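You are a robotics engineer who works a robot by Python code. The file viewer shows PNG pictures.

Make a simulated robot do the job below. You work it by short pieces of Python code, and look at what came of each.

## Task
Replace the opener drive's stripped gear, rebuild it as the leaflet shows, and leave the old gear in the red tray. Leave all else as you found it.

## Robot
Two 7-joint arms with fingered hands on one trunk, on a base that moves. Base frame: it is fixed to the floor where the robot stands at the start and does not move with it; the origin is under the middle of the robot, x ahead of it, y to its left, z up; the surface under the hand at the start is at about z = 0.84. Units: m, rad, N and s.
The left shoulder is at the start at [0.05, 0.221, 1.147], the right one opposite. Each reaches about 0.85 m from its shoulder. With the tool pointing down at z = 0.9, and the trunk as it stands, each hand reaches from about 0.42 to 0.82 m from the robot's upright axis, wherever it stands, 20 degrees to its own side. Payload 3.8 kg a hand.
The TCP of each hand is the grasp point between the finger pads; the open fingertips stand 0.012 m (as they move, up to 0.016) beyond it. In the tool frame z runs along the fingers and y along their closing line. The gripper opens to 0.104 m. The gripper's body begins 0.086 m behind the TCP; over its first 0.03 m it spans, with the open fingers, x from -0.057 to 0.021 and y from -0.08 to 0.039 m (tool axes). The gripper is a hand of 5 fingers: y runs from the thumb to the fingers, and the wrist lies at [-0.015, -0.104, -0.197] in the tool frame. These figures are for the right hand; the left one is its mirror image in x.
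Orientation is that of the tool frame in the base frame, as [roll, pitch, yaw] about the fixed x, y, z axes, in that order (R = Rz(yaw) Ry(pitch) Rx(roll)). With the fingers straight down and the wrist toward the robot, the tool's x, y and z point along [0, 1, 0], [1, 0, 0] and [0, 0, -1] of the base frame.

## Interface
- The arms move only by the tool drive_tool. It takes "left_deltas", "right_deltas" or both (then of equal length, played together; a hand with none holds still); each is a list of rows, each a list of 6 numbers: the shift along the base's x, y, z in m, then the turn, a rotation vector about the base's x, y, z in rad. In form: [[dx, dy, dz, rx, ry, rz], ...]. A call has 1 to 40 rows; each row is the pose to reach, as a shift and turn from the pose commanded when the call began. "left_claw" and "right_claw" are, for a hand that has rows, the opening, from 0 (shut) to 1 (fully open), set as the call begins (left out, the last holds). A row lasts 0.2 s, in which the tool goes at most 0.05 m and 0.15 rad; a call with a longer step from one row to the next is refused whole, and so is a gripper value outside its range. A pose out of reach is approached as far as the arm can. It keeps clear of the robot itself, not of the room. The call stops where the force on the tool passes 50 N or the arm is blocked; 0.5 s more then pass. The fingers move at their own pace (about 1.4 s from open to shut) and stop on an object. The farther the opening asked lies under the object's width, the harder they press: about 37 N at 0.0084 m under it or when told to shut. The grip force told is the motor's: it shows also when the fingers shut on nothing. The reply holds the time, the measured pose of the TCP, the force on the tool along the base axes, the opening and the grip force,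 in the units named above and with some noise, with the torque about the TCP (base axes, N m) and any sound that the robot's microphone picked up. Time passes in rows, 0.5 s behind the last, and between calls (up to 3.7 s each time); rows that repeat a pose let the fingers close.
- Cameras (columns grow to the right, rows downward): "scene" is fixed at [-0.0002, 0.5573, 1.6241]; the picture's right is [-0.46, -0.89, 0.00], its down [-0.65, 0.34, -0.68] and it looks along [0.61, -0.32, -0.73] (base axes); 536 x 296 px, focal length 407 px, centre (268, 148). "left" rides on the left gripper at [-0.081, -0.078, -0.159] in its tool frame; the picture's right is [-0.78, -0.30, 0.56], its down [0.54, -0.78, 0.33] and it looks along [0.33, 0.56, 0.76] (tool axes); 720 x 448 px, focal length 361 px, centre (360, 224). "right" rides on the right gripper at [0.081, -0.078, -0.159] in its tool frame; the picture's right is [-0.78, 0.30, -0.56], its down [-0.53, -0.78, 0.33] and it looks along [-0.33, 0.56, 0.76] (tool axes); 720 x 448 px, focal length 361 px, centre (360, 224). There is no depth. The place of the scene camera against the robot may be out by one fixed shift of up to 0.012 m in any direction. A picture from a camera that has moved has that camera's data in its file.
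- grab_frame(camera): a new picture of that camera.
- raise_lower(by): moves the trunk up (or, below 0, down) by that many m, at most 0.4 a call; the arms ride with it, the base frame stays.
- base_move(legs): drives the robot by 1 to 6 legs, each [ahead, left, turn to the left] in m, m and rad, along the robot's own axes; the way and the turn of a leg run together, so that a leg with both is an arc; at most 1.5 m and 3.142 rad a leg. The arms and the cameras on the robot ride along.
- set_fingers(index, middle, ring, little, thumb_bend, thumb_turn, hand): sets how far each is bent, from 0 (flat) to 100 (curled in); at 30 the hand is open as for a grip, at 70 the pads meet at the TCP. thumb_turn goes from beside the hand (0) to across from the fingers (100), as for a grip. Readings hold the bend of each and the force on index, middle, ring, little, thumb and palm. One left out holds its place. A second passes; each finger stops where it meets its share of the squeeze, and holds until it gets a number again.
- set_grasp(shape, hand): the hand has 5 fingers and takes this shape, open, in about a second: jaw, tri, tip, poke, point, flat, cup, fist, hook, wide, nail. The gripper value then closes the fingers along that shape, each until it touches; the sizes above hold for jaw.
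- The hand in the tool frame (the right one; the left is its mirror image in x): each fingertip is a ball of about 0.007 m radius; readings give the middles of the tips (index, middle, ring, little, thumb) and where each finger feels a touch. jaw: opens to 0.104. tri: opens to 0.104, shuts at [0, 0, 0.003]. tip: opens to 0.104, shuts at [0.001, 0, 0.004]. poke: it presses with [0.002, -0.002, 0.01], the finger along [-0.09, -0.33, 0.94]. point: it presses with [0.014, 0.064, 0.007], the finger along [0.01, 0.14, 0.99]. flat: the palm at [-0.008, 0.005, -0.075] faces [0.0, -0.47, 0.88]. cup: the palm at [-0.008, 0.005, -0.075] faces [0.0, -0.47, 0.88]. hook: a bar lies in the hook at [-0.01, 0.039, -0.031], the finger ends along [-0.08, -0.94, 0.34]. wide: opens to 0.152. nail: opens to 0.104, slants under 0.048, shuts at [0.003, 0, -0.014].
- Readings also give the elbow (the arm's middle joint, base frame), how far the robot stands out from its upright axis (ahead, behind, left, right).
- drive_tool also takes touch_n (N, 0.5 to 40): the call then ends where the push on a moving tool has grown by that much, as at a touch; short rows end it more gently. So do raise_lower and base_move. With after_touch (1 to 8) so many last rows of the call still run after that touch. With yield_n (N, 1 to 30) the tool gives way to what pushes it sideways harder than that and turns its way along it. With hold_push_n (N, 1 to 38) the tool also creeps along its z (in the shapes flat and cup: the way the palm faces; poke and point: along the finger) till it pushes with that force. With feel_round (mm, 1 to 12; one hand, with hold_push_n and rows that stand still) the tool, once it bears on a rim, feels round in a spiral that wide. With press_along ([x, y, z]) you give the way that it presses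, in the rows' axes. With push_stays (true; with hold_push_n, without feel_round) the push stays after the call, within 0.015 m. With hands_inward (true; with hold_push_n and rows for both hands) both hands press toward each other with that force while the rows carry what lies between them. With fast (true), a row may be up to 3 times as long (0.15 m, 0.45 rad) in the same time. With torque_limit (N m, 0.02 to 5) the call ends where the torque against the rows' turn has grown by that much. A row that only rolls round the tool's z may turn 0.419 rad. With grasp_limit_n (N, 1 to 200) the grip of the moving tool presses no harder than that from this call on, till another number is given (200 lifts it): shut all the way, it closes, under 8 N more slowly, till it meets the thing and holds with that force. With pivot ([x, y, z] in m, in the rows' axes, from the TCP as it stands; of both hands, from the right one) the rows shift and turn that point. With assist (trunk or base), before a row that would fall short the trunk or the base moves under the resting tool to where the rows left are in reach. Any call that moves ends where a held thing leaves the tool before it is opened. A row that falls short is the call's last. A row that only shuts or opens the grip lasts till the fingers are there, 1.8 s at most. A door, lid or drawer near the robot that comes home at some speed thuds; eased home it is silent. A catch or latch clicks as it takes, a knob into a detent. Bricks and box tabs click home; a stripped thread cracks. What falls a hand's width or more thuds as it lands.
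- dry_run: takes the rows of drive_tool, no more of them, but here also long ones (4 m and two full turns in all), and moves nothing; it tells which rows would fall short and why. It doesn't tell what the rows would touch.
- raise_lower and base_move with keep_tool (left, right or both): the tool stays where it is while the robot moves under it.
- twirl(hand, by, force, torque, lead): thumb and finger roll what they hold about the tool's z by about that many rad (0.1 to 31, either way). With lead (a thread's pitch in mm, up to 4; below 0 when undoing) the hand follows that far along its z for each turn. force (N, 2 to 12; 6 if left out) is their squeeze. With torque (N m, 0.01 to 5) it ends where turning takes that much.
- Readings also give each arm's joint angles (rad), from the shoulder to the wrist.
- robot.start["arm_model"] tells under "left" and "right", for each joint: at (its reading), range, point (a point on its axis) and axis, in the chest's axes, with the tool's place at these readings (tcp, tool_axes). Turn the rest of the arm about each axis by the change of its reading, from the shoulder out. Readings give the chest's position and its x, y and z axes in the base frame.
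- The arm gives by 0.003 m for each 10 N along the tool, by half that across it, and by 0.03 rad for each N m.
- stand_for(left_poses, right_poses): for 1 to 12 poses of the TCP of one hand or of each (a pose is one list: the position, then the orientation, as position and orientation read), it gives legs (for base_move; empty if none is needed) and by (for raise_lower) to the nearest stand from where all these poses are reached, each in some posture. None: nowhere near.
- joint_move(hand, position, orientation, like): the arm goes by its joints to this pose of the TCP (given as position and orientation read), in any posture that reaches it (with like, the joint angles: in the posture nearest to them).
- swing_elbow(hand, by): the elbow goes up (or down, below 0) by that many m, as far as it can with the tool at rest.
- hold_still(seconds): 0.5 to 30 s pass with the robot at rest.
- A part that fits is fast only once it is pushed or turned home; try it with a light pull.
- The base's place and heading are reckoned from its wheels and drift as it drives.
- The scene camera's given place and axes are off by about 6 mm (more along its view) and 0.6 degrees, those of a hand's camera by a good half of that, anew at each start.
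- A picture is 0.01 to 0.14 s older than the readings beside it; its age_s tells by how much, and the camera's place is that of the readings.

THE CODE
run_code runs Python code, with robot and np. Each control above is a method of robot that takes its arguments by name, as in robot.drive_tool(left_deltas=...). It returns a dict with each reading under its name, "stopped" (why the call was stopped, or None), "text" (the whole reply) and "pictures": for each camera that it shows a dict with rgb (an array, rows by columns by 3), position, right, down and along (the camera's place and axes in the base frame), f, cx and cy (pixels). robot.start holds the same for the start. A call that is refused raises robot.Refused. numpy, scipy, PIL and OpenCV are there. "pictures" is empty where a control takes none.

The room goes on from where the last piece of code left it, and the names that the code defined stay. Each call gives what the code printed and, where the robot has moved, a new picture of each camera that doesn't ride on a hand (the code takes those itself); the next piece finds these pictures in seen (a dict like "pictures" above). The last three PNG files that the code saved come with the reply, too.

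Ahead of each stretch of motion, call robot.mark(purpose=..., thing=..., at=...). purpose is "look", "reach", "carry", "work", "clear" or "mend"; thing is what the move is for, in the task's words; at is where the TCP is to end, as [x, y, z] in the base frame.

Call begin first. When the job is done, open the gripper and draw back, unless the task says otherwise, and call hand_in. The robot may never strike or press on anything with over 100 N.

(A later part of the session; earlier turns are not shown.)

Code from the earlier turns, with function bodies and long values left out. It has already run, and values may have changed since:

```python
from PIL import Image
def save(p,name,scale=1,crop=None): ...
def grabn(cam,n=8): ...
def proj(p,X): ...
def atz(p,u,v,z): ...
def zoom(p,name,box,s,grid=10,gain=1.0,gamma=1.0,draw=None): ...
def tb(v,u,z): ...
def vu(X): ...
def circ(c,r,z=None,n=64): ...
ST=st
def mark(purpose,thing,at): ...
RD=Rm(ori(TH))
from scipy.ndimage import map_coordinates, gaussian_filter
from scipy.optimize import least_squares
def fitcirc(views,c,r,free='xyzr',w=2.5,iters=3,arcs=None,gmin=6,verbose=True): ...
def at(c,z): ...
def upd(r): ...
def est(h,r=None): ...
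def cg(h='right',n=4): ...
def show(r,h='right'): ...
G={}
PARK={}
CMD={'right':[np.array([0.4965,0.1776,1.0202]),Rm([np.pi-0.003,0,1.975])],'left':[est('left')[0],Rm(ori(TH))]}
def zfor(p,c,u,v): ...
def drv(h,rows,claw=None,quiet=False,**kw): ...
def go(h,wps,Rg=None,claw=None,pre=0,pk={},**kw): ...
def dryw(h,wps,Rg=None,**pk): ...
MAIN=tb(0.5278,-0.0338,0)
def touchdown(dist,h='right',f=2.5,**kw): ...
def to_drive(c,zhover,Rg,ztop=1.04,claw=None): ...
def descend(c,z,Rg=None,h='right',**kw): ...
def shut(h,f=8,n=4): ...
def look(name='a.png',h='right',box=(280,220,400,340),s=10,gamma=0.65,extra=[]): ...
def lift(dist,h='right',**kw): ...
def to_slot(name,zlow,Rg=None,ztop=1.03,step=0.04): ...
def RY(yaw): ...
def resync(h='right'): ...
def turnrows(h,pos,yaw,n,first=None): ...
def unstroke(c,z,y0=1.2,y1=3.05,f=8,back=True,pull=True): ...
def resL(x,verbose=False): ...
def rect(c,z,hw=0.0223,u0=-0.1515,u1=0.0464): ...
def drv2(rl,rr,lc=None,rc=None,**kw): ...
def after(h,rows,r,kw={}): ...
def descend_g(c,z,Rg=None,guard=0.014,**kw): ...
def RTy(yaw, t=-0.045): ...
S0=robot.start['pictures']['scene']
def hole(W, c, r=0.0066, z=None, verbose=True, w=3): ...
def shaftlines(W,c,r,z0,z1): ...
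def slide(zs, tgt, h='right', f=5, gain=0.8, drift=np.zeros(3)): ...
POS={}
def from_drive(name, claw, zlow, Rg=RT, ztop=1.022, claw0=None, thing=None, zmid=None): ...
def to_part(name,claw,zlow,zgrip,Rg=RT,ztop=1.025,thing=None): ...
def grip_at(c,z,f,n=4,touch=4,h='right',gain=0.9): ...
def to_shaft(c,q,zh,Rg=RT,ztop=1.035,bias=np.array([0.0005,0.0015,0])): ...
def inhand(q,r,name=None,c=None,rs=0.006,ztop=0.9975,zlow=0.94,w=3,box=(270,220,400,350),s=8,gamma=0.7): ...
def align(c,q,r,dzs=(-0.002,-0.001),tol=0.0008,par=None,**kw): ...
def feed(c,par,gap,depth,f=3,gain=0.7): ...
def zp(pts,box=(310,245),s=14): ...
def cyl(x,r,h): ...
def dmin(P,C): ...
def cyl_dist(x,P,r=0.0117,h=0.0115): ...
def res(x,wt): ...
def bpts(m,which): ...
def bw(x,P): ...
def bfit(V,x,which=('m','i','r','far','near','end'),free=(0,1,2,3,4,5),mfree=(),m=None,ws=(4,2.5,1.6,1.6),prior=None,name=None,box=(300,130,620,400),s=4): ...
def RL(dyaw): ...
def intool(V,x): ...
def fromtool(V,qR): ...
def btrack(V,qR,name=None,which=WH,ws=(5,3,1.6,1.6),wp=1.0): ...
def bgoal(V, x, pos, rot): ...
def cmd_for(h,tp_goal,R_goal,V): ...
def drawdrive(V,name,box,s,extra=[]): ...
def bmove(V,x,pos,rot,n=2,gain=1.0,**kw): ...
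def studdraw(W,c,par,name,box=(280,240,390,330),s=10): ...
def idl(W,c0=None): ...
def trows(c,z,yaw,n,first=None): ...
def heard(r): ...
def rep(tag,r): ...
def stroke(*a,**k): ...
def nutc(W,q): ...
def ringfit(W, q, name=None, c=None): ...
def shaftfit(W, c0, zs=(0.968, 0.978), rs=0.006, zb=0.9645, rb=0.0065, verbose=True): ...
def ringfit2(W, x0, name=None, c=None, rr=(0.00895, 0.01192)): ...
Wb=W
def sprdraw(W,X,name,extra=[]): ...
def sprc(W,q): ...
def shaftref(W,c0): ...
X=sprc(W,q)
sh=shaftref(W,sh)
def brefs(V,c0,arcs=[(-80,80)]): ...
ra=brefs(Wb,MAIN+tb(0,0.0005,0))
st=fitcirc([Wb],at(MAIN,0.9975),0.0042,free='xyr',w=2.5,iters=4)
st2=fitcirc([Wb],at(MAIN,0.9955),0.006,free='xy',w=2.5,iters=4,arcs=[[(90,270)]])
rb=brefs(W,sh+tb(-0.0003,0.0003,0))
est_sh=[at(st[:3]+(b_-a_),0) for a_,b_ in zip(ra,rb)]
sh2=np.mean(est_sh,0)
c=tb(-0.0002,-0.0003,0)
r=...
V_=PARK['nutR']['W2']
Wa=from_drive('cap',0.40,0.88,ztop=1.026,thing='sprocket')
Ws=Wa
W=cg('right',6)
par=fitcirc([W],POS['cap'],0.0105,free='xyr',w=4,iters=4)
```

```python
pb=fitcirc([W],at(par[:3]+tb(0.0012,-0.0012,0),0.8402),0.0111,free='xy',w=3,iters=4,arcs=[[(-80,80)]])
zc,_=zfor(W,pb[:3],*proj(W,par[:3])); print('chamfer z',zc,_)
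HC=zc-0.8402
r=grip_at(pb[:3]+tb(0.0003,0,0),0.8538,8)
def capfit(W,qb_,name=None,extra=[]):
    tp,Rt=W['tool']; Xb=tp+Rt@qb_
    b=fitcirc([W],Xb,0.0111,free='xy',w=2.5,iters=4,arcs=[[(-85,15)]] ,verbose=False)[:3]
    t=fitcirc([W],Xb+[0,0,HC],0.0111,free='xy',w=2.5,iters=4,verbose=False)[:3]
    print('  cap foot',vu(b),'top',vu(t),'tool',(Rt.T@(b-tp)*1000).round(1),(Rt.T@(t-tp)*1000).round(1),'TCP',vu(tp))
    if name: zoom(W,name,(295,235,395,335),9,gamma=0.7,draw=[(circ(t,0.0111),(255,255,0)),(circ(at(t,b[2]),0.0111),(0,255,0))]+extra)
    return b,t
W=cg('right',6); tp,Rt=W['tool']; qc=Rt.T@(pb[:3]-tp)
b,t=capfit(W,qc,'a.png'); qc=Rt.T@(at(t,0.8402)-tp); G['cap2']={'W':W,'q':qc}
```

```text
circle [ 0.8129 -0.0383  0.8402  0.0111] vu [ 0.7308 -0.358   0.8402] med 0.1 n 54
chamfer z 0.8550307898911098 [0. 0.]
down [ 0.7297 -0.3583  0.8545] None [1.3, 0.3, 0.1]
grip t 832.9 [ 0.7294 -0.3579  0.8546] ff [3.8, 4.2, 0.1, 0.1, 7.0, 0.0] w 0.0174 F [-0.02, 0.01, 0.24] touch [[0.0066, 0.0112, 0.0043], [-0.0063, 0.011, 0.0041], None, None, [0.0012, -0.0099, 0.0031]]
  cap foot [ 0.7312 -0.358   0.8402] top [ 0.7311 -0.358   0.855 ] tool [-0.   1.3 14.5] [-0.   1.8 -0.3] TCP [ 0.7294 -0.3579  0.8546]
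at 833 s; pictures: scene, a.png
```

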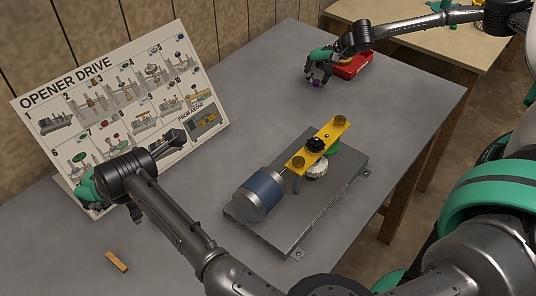

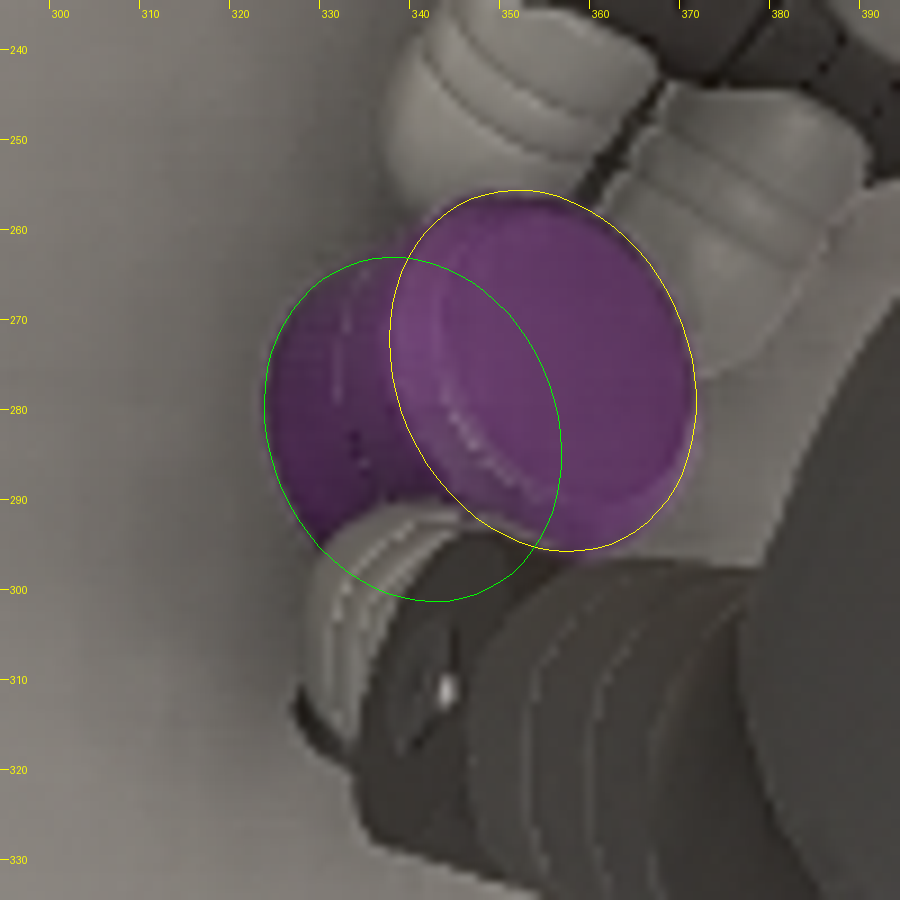

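```python
from scipy.ndimage import map_coordinates
stS=fitcirc([Ws],at(MAIN,0.9955),0.006,free='xy',w=3,iters=4,arcs=[[(60,300)]])[:3]
def reg(Va,Vb,c,z,r0=0.0165,r1=0.026,angs=(-75,20)):
    # shift of picture Vb's frame against Va's, from the sprocket's rim
    d=Vb['position']-c; a0=np.arctan2(d[1],d[0])
    A,Rr=np.meshgrid(a0+np.radians(np.linspace(*angs,60)),np.linspace(r0,r1,22))
    P=np.stack([c[0]+Rr*np.cos(A),c[1]+Rr*np.sin(A),0*A+z],-1).reshape(-1,3)
    def im(V,sg): a=np.asarray(V['rgb'],float); return gaussian_filter((a[...,0]+a[...,1])/2,sg)
    def sm(I,V,P): uv=proj(V,P); s_=map_coordinates(I,[uv[:,1],uv[:,0]],order=1); return (s_-s_.mean())/s_.std()
    y=np.zeros(2)
    for sg in (2,0.7):
        Ia,Ib=im(Va,sg),im(Vb,sg); ta=sm(Ia,Va,P)
        so=least_squares(lambda y: sm(Ib,Vb,P+np.r_[y/1000,0])-ta,y+0.01,loss='soft_l1',f_scale=0.2,diff_step=None); y=so.x
    print('  shift',(vu(np.r_[y,0])[:2]).round(2),'rms',so.fun.std().round(2)); return np.r_[y/1000,0],P
mark('carry','cap',at(MAIN,1.002))
to_shaft(MAIN,qc,1.020,ztop=1.04,bias=np.array([-0.0003,0.0005,0]))
W=cg('right',6); s_,P=reg(Ws,W,stS,0.976); sh=at(stS+s_,0)
b,t=capfit(W,qc,'a.png',extra=[(circ(sh,0.0127,0.987),(0,255,255)),(circ(sh,0.005,0.9975),(255,0,0)),(P[:60]+s_,(255,0,0))])
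print('cap-shaft',(vu(b-sh)[:2]*1000).round(1),(vu(t-sh)[:2]*1000).round(1))
```

```text
circle [0.4975 0.1775 0.9955 0.006 ] vu [ 0.5271 -0.0347  0.9955] med 0.2 n 80
  shift [-1.21  0.86] rms 0.09
  cap foot [ 0.5235 -0.0322  1.005 ] top [ 0.5235 -0.0324  1.0198] tool [ 0.6  1.4 14.5] [ 0.4  1.9 -0.3] TCP [ 0.5215 -0.0328  1.0195]
cap-shaft [-2.4  1.6] [-2.4  1.4]
at 836 s; pictures: scene, a.png
```

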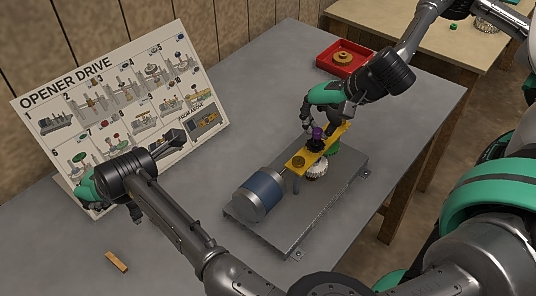

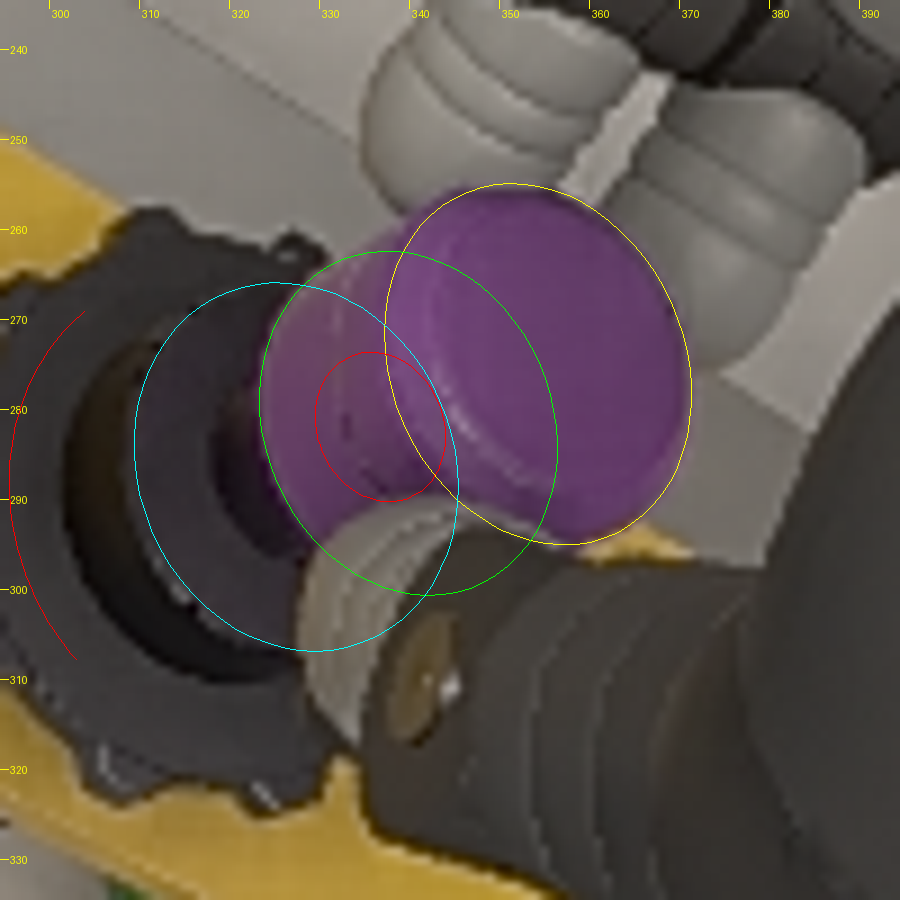

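```python
def capcheck(name='a.png'):
    W=cg('right',6); s_,P=reg(Ws,W,stS,0.976); sh=at(stS+s_,0)
    b,t=capfit(W,qc,name,extra=[(circ(sh,0.0127,0.987),(0,255,255)),(circ(sh,0.005,0.9975),(255,0,0))])
    e=at((b+t)/2-sh,0); print('cap-shaft',(vu(e)[:2]*1000).round(1)); return W,e,b
d=-at((b+t)/2-sh,0)*0.9+[0,0,-0.004]
drv('right',[d,d],quiet=True)
W,e,b=capcheck()
if np.linalg.norm(e)>0.0009:
    drv('right',[-e*0.8+[0,0,-0.0008]],quiet=True)
    W,e,b=capcheck()
```

```text
shift [-0.67  0.74] rms 0.08
  cap foot [ 0.5258 -0.0337  1.001 ] top [ 0.5259 -0.034   1.0159] tool [ 0.9  1.2 14.5] [ 0.6  1.8 -0.3] TCP [ 0.5241 -0.0346  1.0155]
cap-shaft [-0.6  0.1]
at 837 s; pictures: scene, a.png
```

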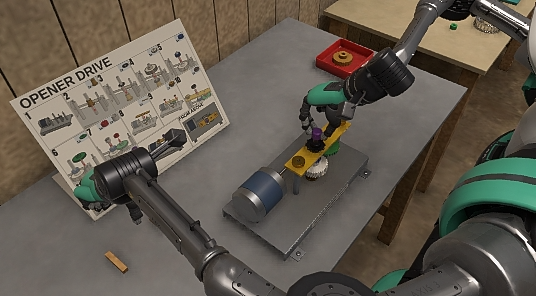

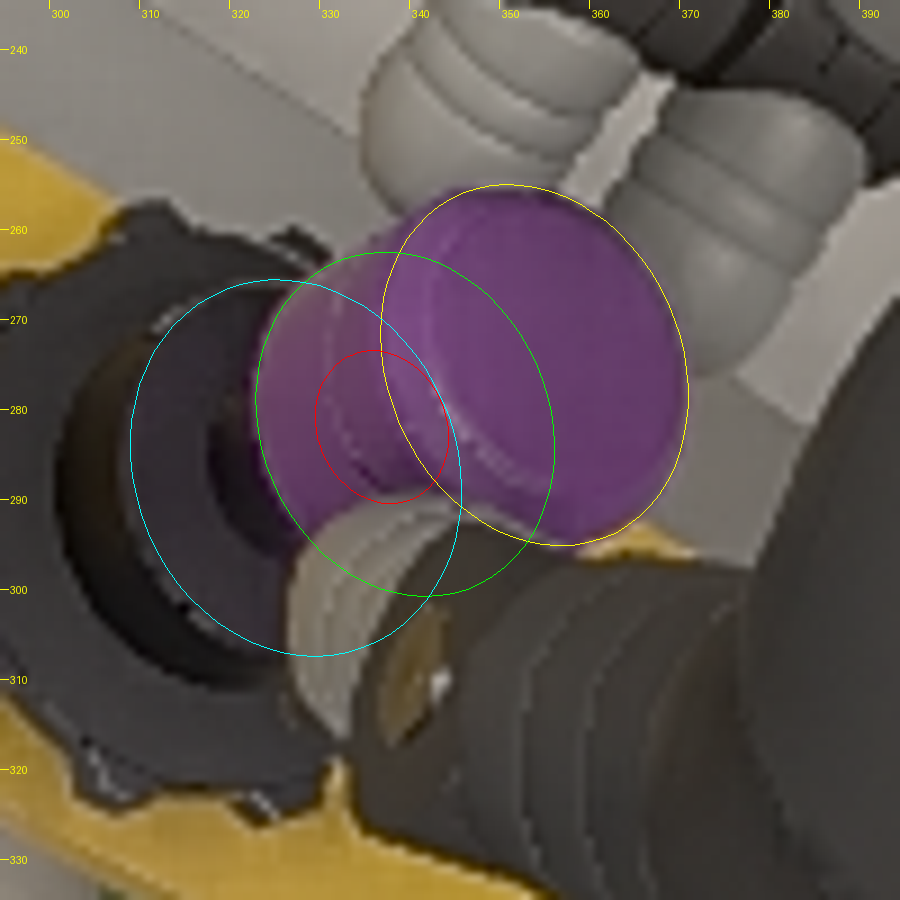

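```python
c=tb(0.0003,0,0)
r=drv('right',[c+[0,0,-z] for z in (0.002,0.004,0.006,0.009,0.012,0.015)],touch_n=4)
W,e,b=capcheck()
```

```text
t 838.7 stopped: None | pos [0.498, 0.1785, 1.0027] est [0.4961 0.1766 1.0029] vu [ 0.5254 -0.0349] ori [3.103, -0.001, 1.983]
   F [1.0, 0.3, 3.8] Fvu [ 1.  -0.1  3.8] T [0.02, 0.01, -0.02] w 0.0173 grip 8.0 ff [4.3, 3.8, 0.0, 0.0, 7.4, 0.0] tips [[0.0084, 0.0157, 0.0043], [-0.0082, 0.0143, 0.0034], [0.0012, -0.0169, 0.0026]]
  > right_touch: [[0.0065, 0.0111, 0.0036], [-0.0051, 0.0101, 0.0042], -, -, [0.0016, -0.0112, 0.003]]
   rows 6 cmd [0.4986 0.1781 1.001 ] est-cmd mm [-2.6 -1.6  1.9] q [1.878, 0.257, -1.618, 1.979, -2.084, 1.604, -1.419]
  shift [-0.44  0.33] rms 0.08
  cap foot [ 0.5273 -0.0343  0.9884] top [ 0.5272 -0.0348  1.0033] tool [ 0.6  1.4 14.5] [ 0.1  1.8 -0.3] TCP [ 0.5254 -0.0349  1.0029]
cap-shaft [ 0.6 -0.2]
at 839 s; pictures: scene, a.png
```

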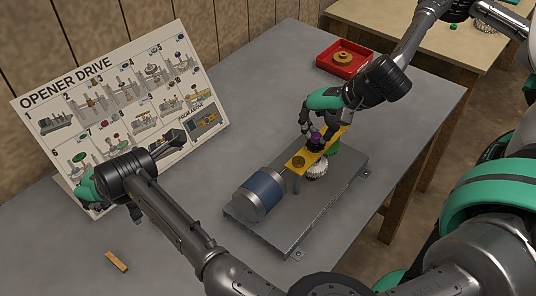

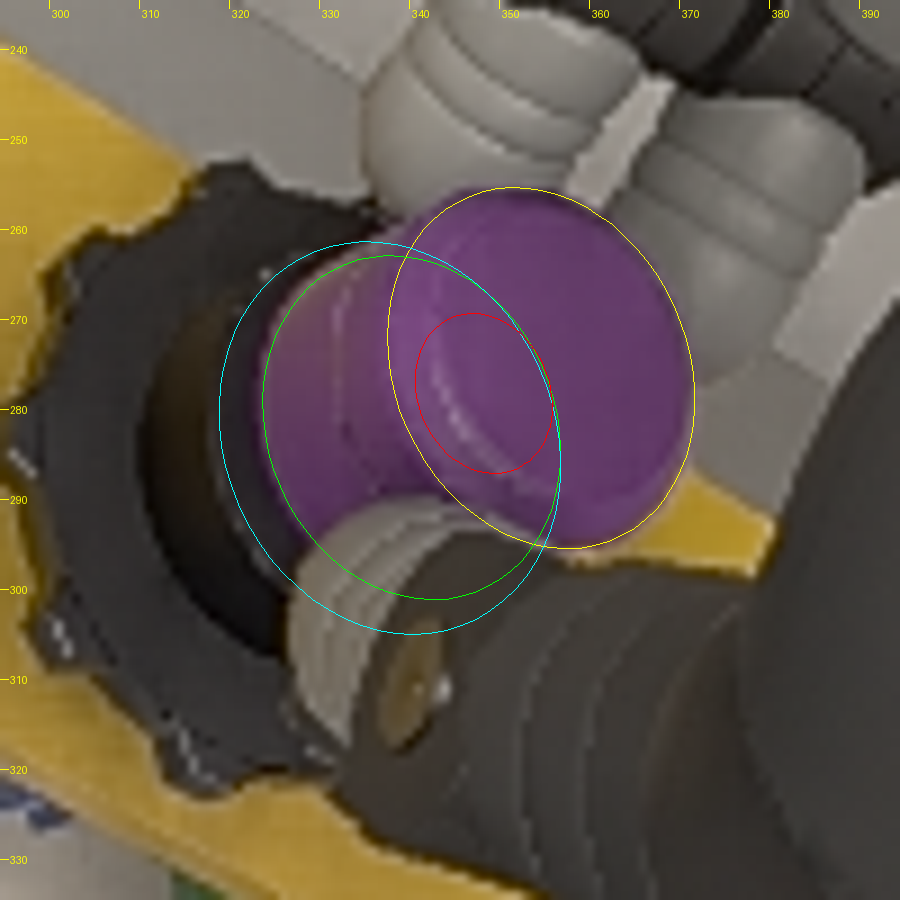

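```python
mark('work','cap',at(MAIN,1.0))
r=upd(robot.drive_tool(right_deltas=[[0.]*6]*6,right_claw=0.0,grasp_limit_n=14,hold_push_n=16)); show(r); resync('right')
W,e,b=capcheck()
```

```text
t 840.1 stopped: None | pos [0.4959, 0.1777, 1.0005] est [0.4975 0.1783 0.999 ] vu [ 0.5274 -0.0339] ori [3.098, -0.003, 1.982]
   F [-1.5, -0.8, 14.7] Fvu [-1.7 -0.1 14.7] T [0.03, -0.03, 0.05] w 0.0176 grip 14.3 ff [7.2, 6.8, 0.0, 0.0, 13.8, 0.1] tips [[0.0087, 0.0134, 0.0033], [-0.0088, 0.0128, 0.0022], [0.0, -0.0153, 0.0031]]
  > left_mean force: [0.0, 0.1, 0.15]
  > right_mean force: [-1.33, -0.31, 11.1]
  > right_touch: [[0.0056, 0.0115, 0.0032], [-0.006, 0.0101, 0.0028], -, -, [0.0016, -0.0113, 0.0016]]
  > heard: snap
  shift [1.66 0.46] rms 0.11
  cap foot [ 0.5307 -0.0349  0.9846] top [ 0.5311 -0.0356  0.9994] tool [-1.1  2.7 14.6] [-1.7  3.8 -0.2] TCP [ 0.5274 -0.0339  0.999 ]
cap-shaft [ 2.1 -1.1]
at 840 s; pictures: scene, a.png
```

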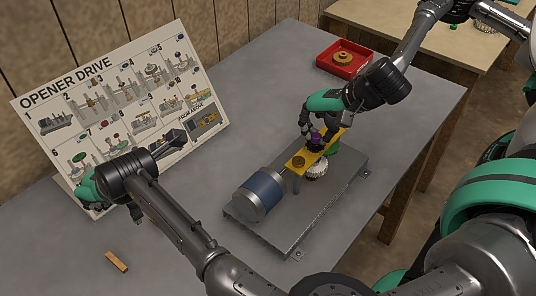

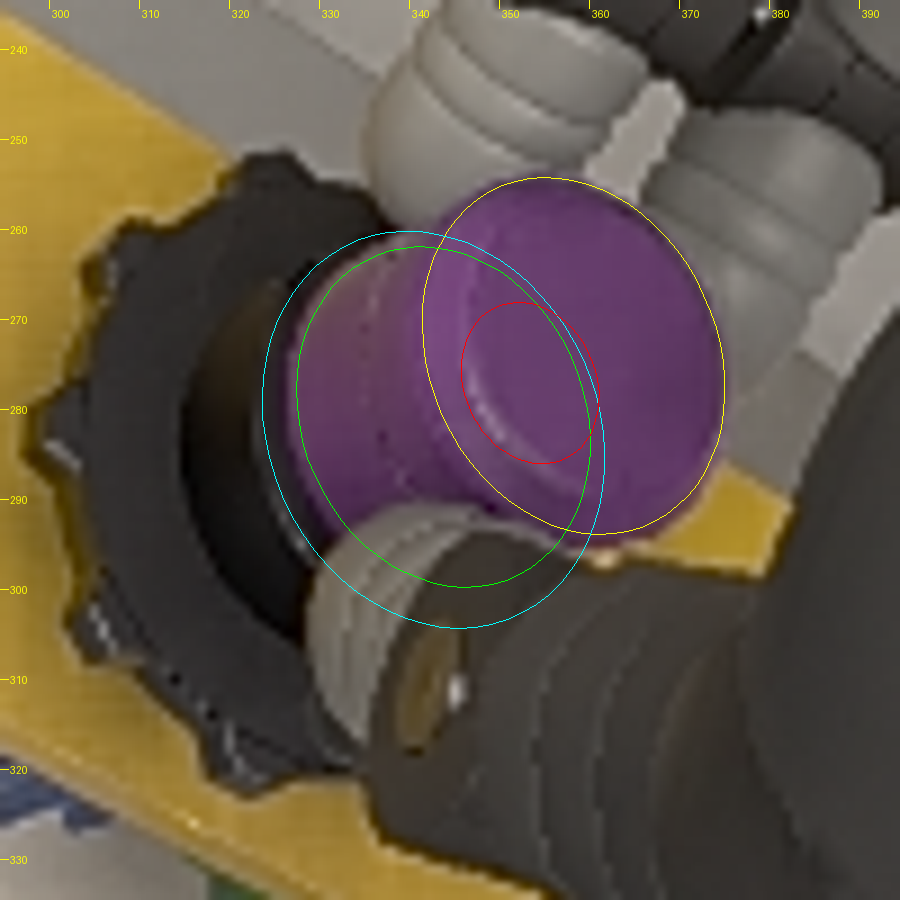

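```python
r=drv('right',[[0,0,0.0008]]*2,quiet=True); rep('ease',r)
for i in range(4):
    Fz=(r.get('right_mean force') or r['right_force'])[2]
    if Fz<-2.0 or heard(r): break
    dz=float(np.clip((Fz+3.0)/3000,0.0005,0.003))
    r=drv('right',[[0,0,dz]]*3,quiet=True); rep('pull %.1f mm'%(dz*1000),r)
W,e,b=capcheck()
```

```text
ease t 840.6  [ 0.5269 -0.0338  0.999 ] yaw 1.984 F [-1.1, -0.9, 14.1] Tz 0.02 ff [7.3, 6.8, 13.5] []
pull 3.0 mm t 841.3  [ 0.5273 -0.0337  0.9988] yaw 1.983 F [-1.63, 0.04, 10.09] Tz -0.01 ff [8.5, 6.0, 13.5] []
pull 3.0 mm t 842.0  [ 0.5264 -0.0341  0.9998] yaw 1.983 F [-0.55, -0.43, 4.99] Tz 0.0 ff [8.6, 6.4, 12.8] []
pull 2.7 mm t 842.7  [ 0.5267 -0.0349  1.0008] yaw 1.984 F [-1.31, 0.72, -0.15] Tz 0.07 ff [8.2, 4.9, 12.3] []
pull 0.9 mm t 843.4  [ 0.5253 -0.034   1.0012] yaw 1.985 F [-1.81, 2.24, -0.9] Tz 0.08 ff [8.6, 4.5, 12.1] []
  shift [-0.05  0.72] rms 0.1
  cap foot [ 0.5279 -0.0339  0.9867] top [ 0.5278 -0.0346  1.0015] tool [ 0.1  2.1 14.5] [-0.6  2.5 -0.3] TCP [ 0.5253 -0.034   1.0012]
cap-shaft [ 0.8 -0.3]
at 843 s; pictures: scene, a.png
```

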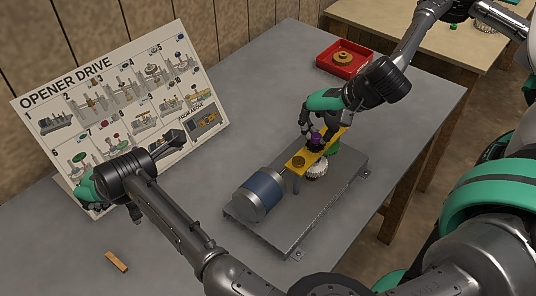

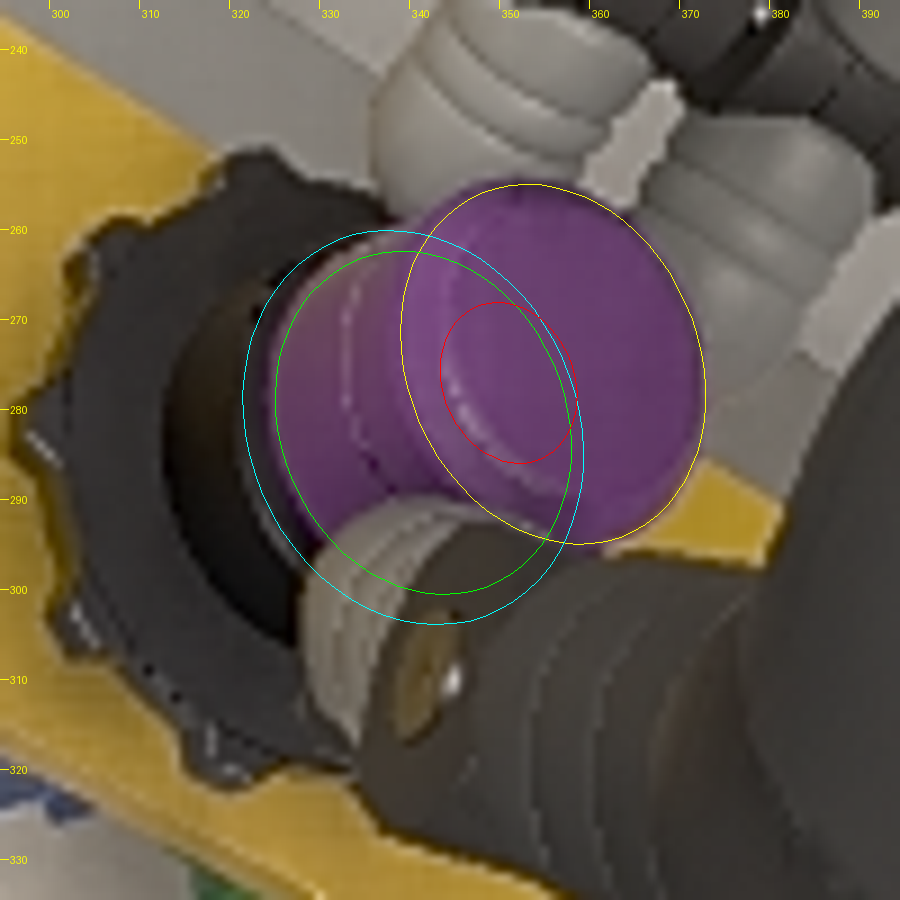

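```python
r=drv('right',[[0,0,0.0015]]*3,quiet=True); rep('pull',r)
W,e,b=capcheck()
```

```text
pull t 844.1  [ 0.5259 -0.0341  1.0029] yaw 1.984 F [-1.87, 2.58, -4.05] Tz 0.02 ff [8.5, 3.9, 11.1] []
  shift [1.13 0.46] rms 0.1
  cap foot [ 0.5282 -0.0335  0.9885] top [ 0.5283 -0.0341  1.0033] tool [ 0.6  1.7 14.5] [ 0.   2.3 -0.3] TCP [ 0.5259 -0.0341  1.0029]
cap-shaft [-0.   0.4]
at 844 s; pictures: scene, a.png
```

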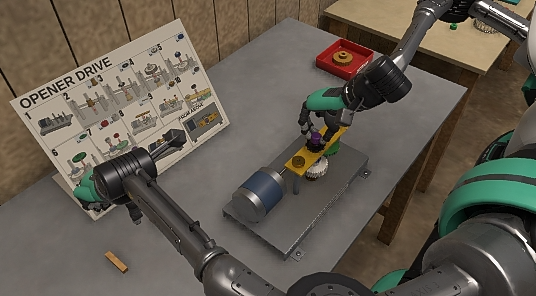

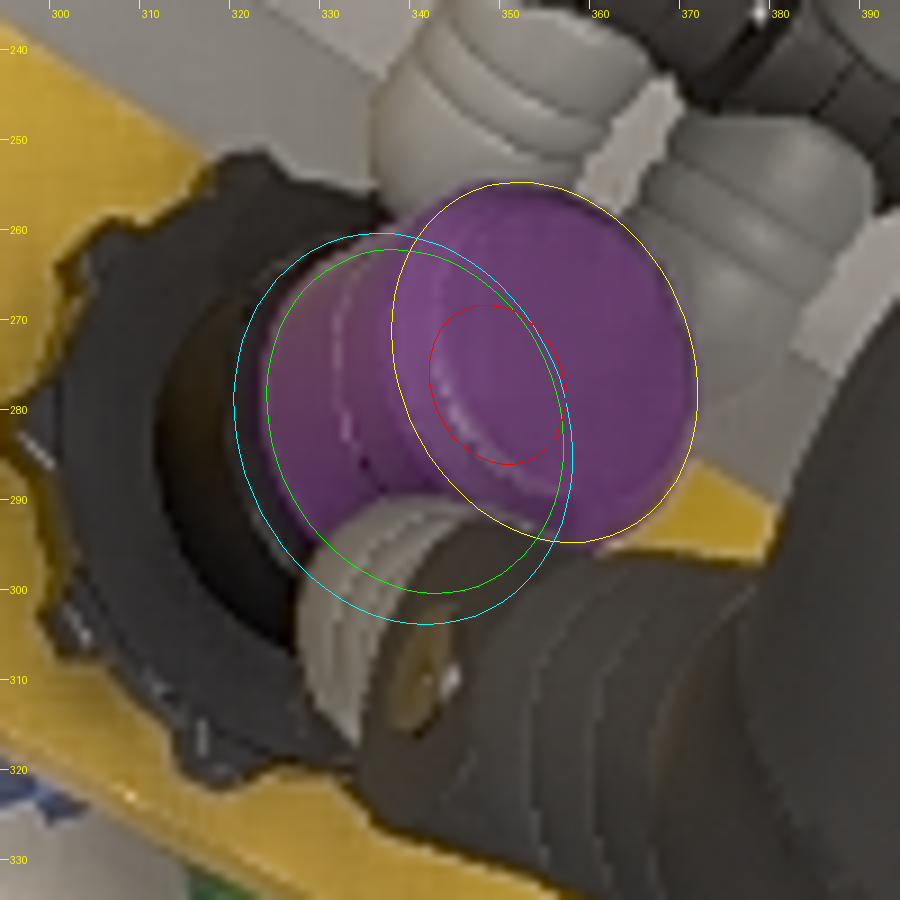

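```python
resync('right')
p=CMD['right'][0]; HOME=tb(0.50,-0.28,1.06)
mark('clear','opener drive',HOME)
r=go('right',[at(p,1.05)],claw=0.6,pre=1,quiet=True,pk=dict(v0=0.006,step=0.025,v1=0.02)); print(r['stopped'],heard(r))
Wf=cg('right',6); zoom(Wf,'a.png',(150,170,450,400),4,gamma=0.7)
wps=[at(p+(HOME-p)*0.3,1.065),HOME]
assert dryw('right',wps,RD)
r=go('right',wps,RD,claw=1.0,pk=dict(step=0.045,v0=0.02,v1=0.012))
S=grabn('scene',10); save(S,'b.png',3)
zoom(S,'c.png',(215,100,385,265),7,gamma=0.8,grid=0)
```

```text
None []
t 849.1 stopped: None | pos [0.5724, -0.0591, 1.0601] est [ 0.5723 -0.0591  1.0601] vu [ 0.5018 -0.2815] ori [3.135, -0.005, 1.978]
   F [-0.3, -0.6, -0.2] Fvu [-0.5 -0.4 -0.2] T [-0.01, 0.01, -0.02] w 0.0987 grip 0.1 ff [0.0, 0.1, 0.0, 0.1, 0.0, 0.0] tips [[0.0086, 0.0588, 0.0035], [-0.0089, 0.0587, 0.0043], [-0.0001, -0.0602, 0.0011]]
   rows 8 cmd [ 0.5701 -0.0584  1.06  ] est-cmd mm [ 2.2 -0.7  0.1] q [1.908, 1.213, -1.424, 2.45, -1.871, 1.515, -1.904]
at 849 s; pictures: scene, a.png, b.png, c.png
```

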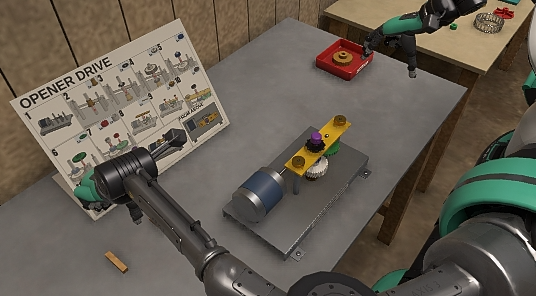

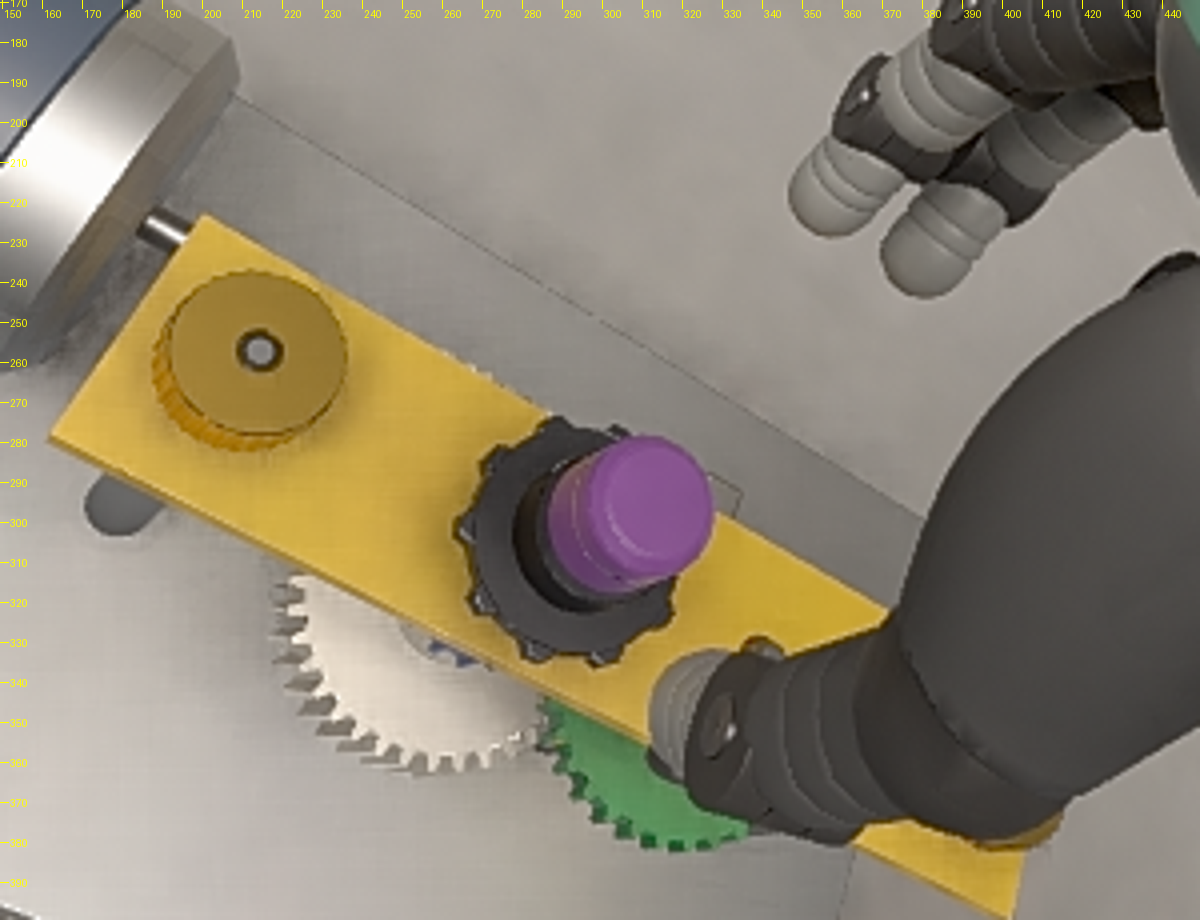

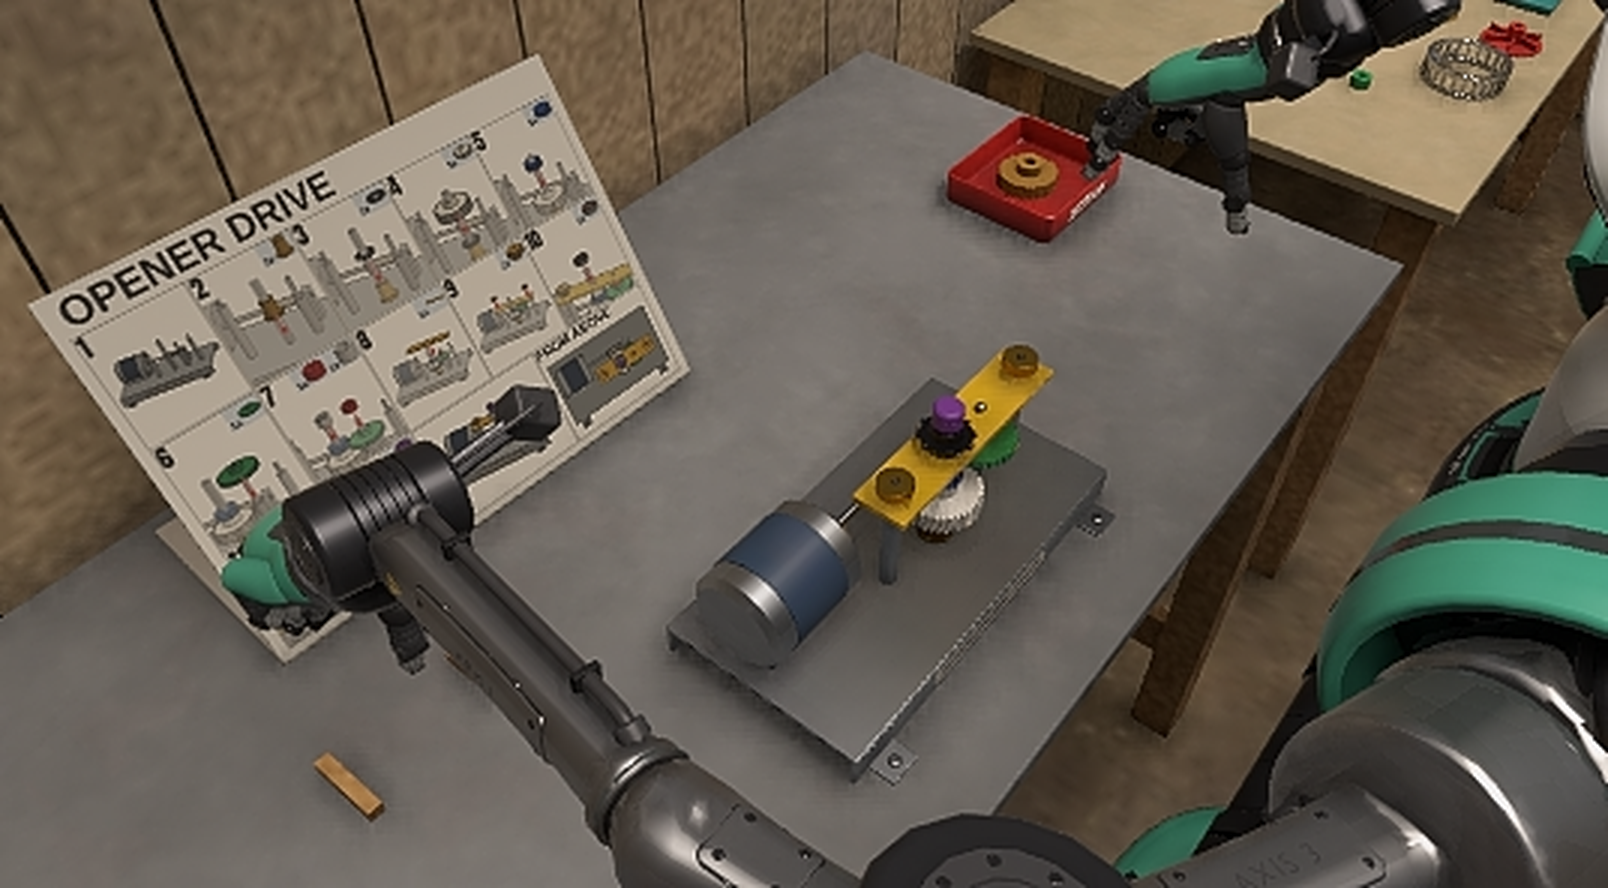

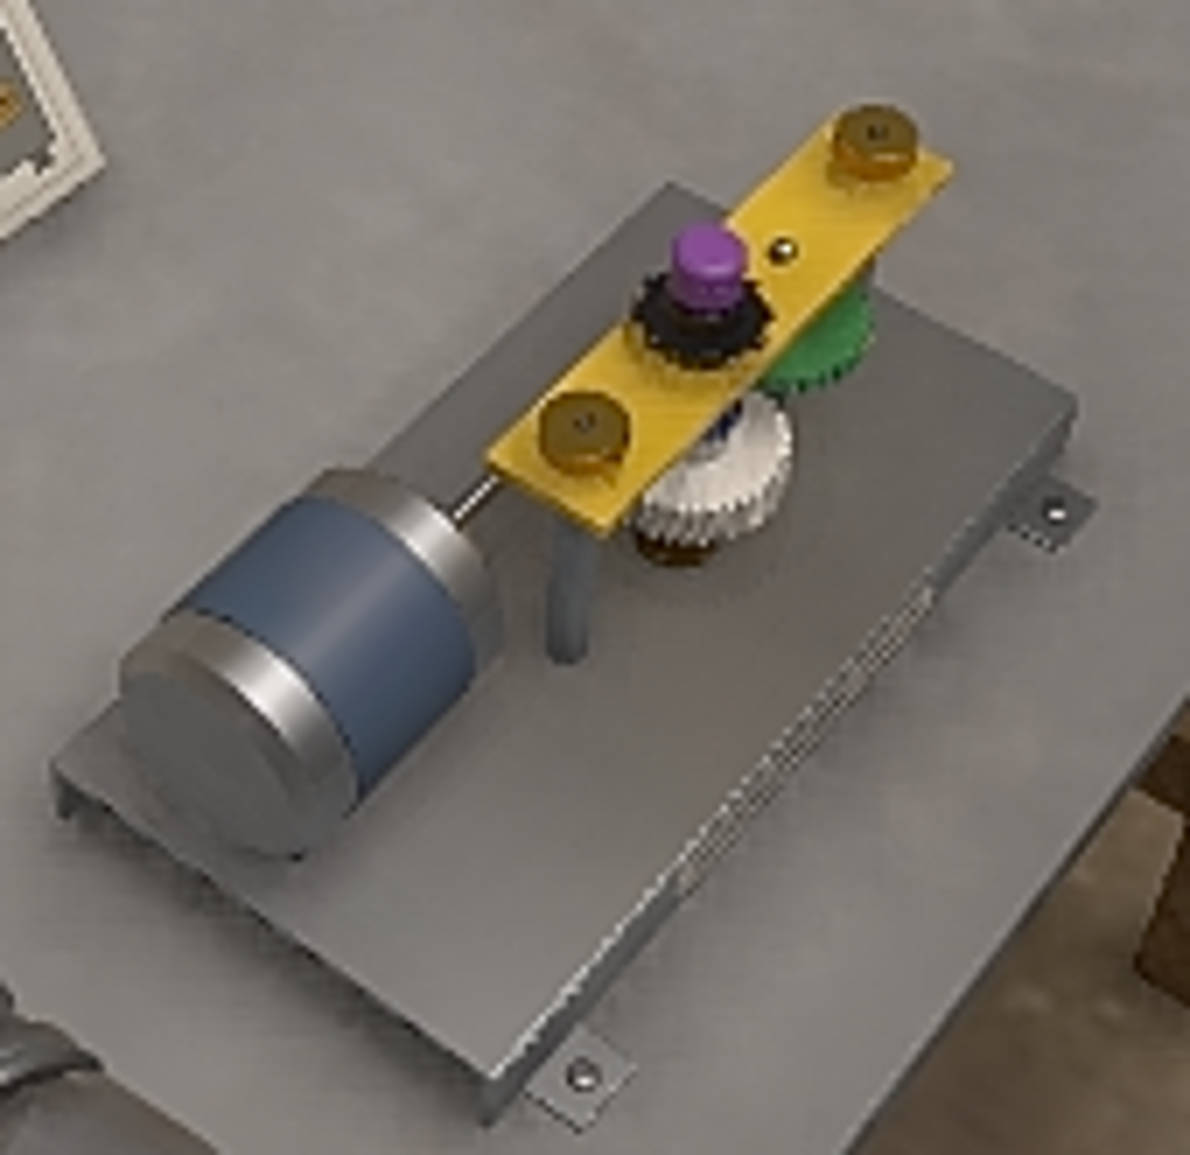

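```python
A=Image.fromarray(np.asarray(S0['rgb']).astype(np.uint8)).resize((1340,740),Image.LANCZOS); B_=Image.fromarray(np.asarray(S['rgb']).astype(np.uint8)).resize((1340,740),Image.LANCZOS)
M=Image.new('RGB',(1340,1480)); M.paste(A,(0,0)); M.paste(B_,(0,740)); M.save('a.png')
L=cg('left',8); save(L,'b.png',2)
print(ST['left_width'],ST['right_width'],ST['left_finger forces'],ST['right_finger forces'],vu(est('left')[0]),vu(est('right')[0]))
```

```text
0.0606 0.0987 [0.1, 0.1, 0.0, 0.0, 0.0, 0.0] [0.0, 0.1, 0.0, 0.1, 0.0, 0.0] [0.698  0.3354 1.0014] [ 0.5018 -0.2815  1.0601]
at 849 s; pictures: a.png, b.png
```

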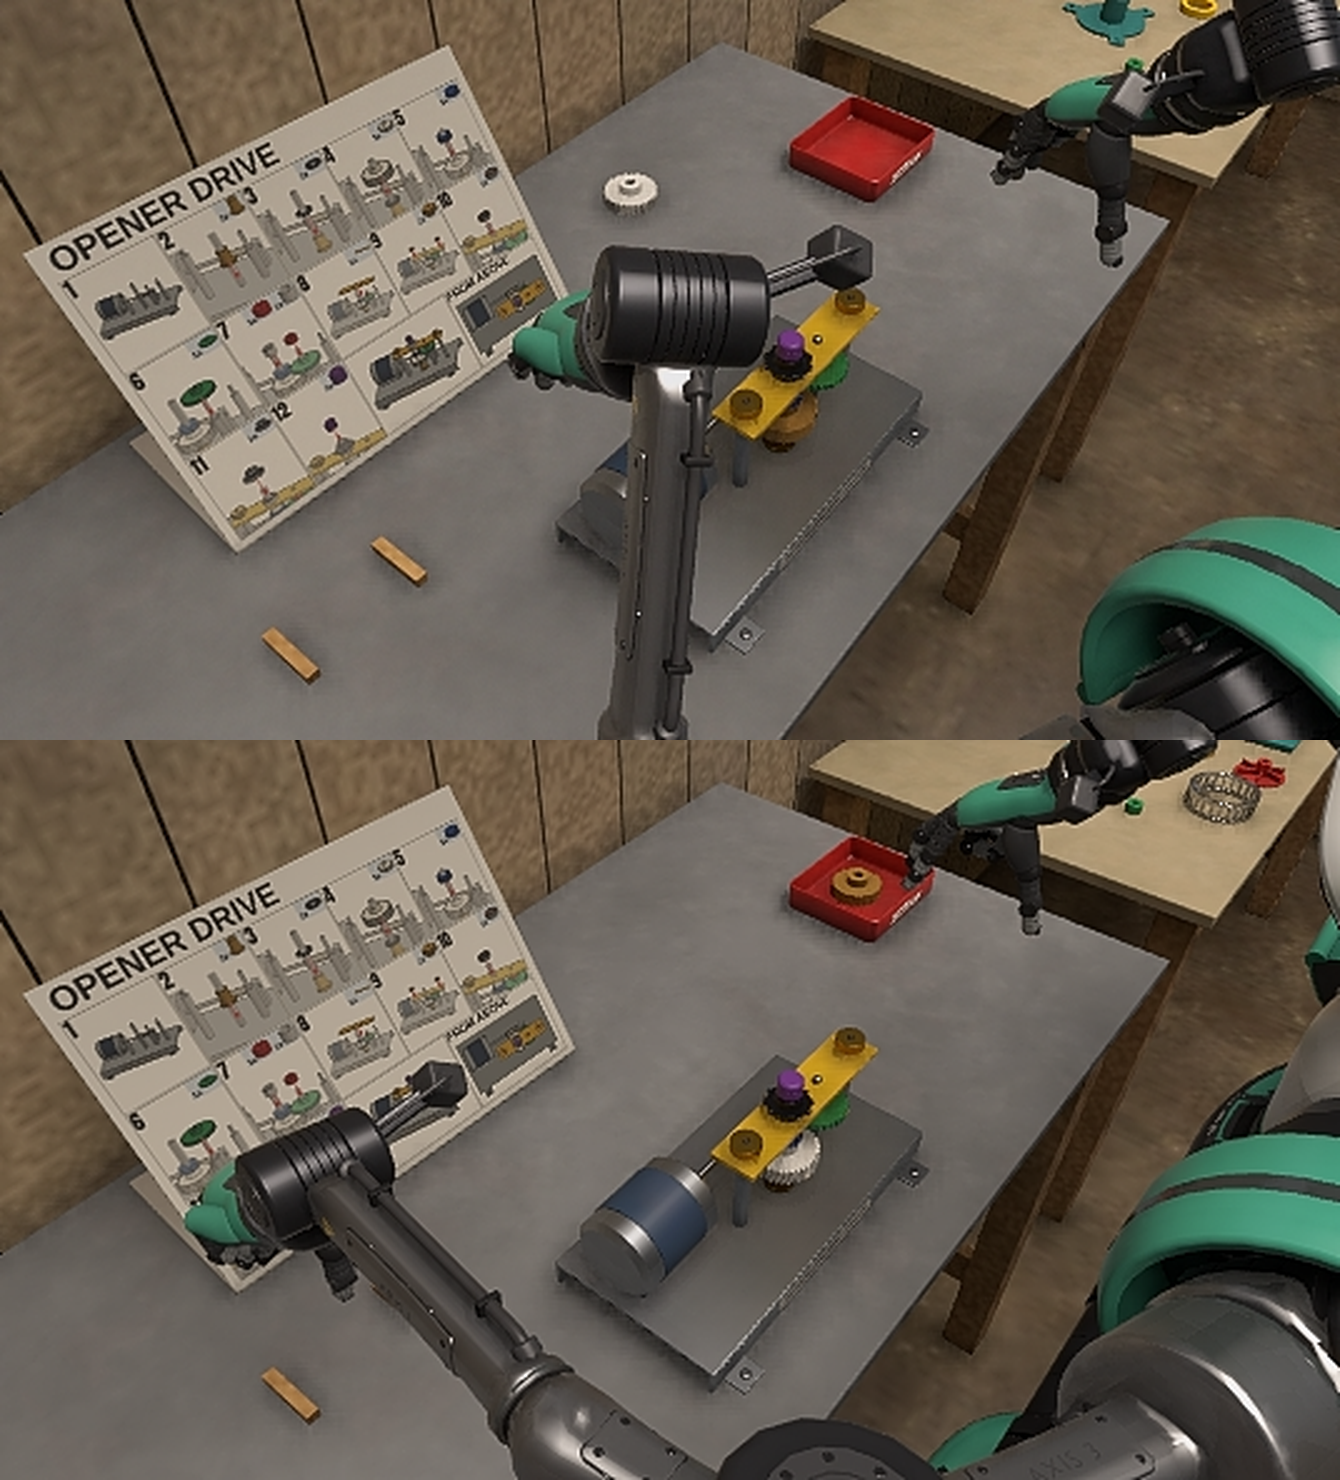

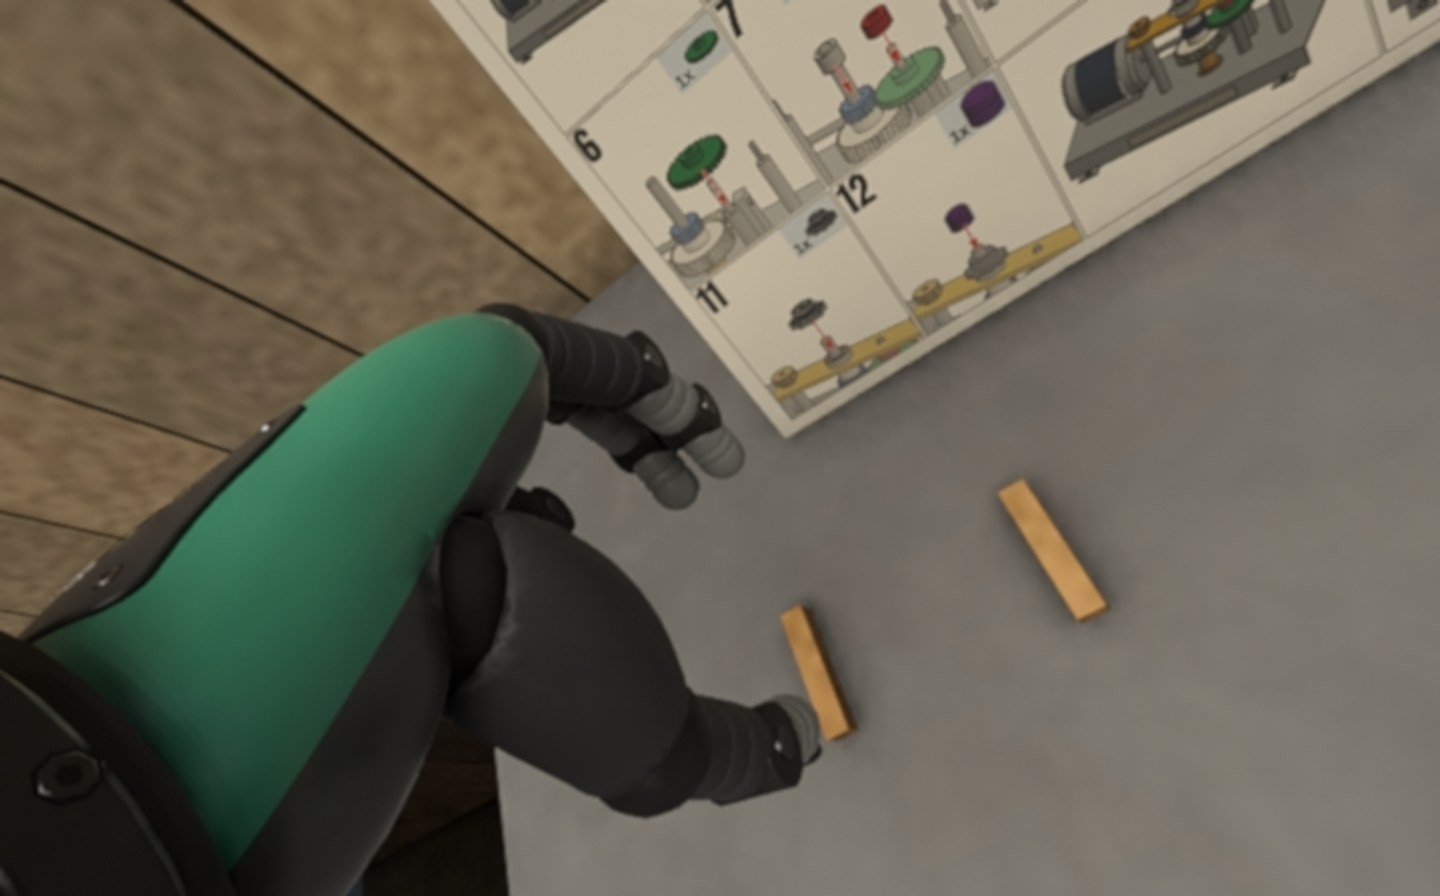

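Request:
hand_in()

```text
Handed in.
```

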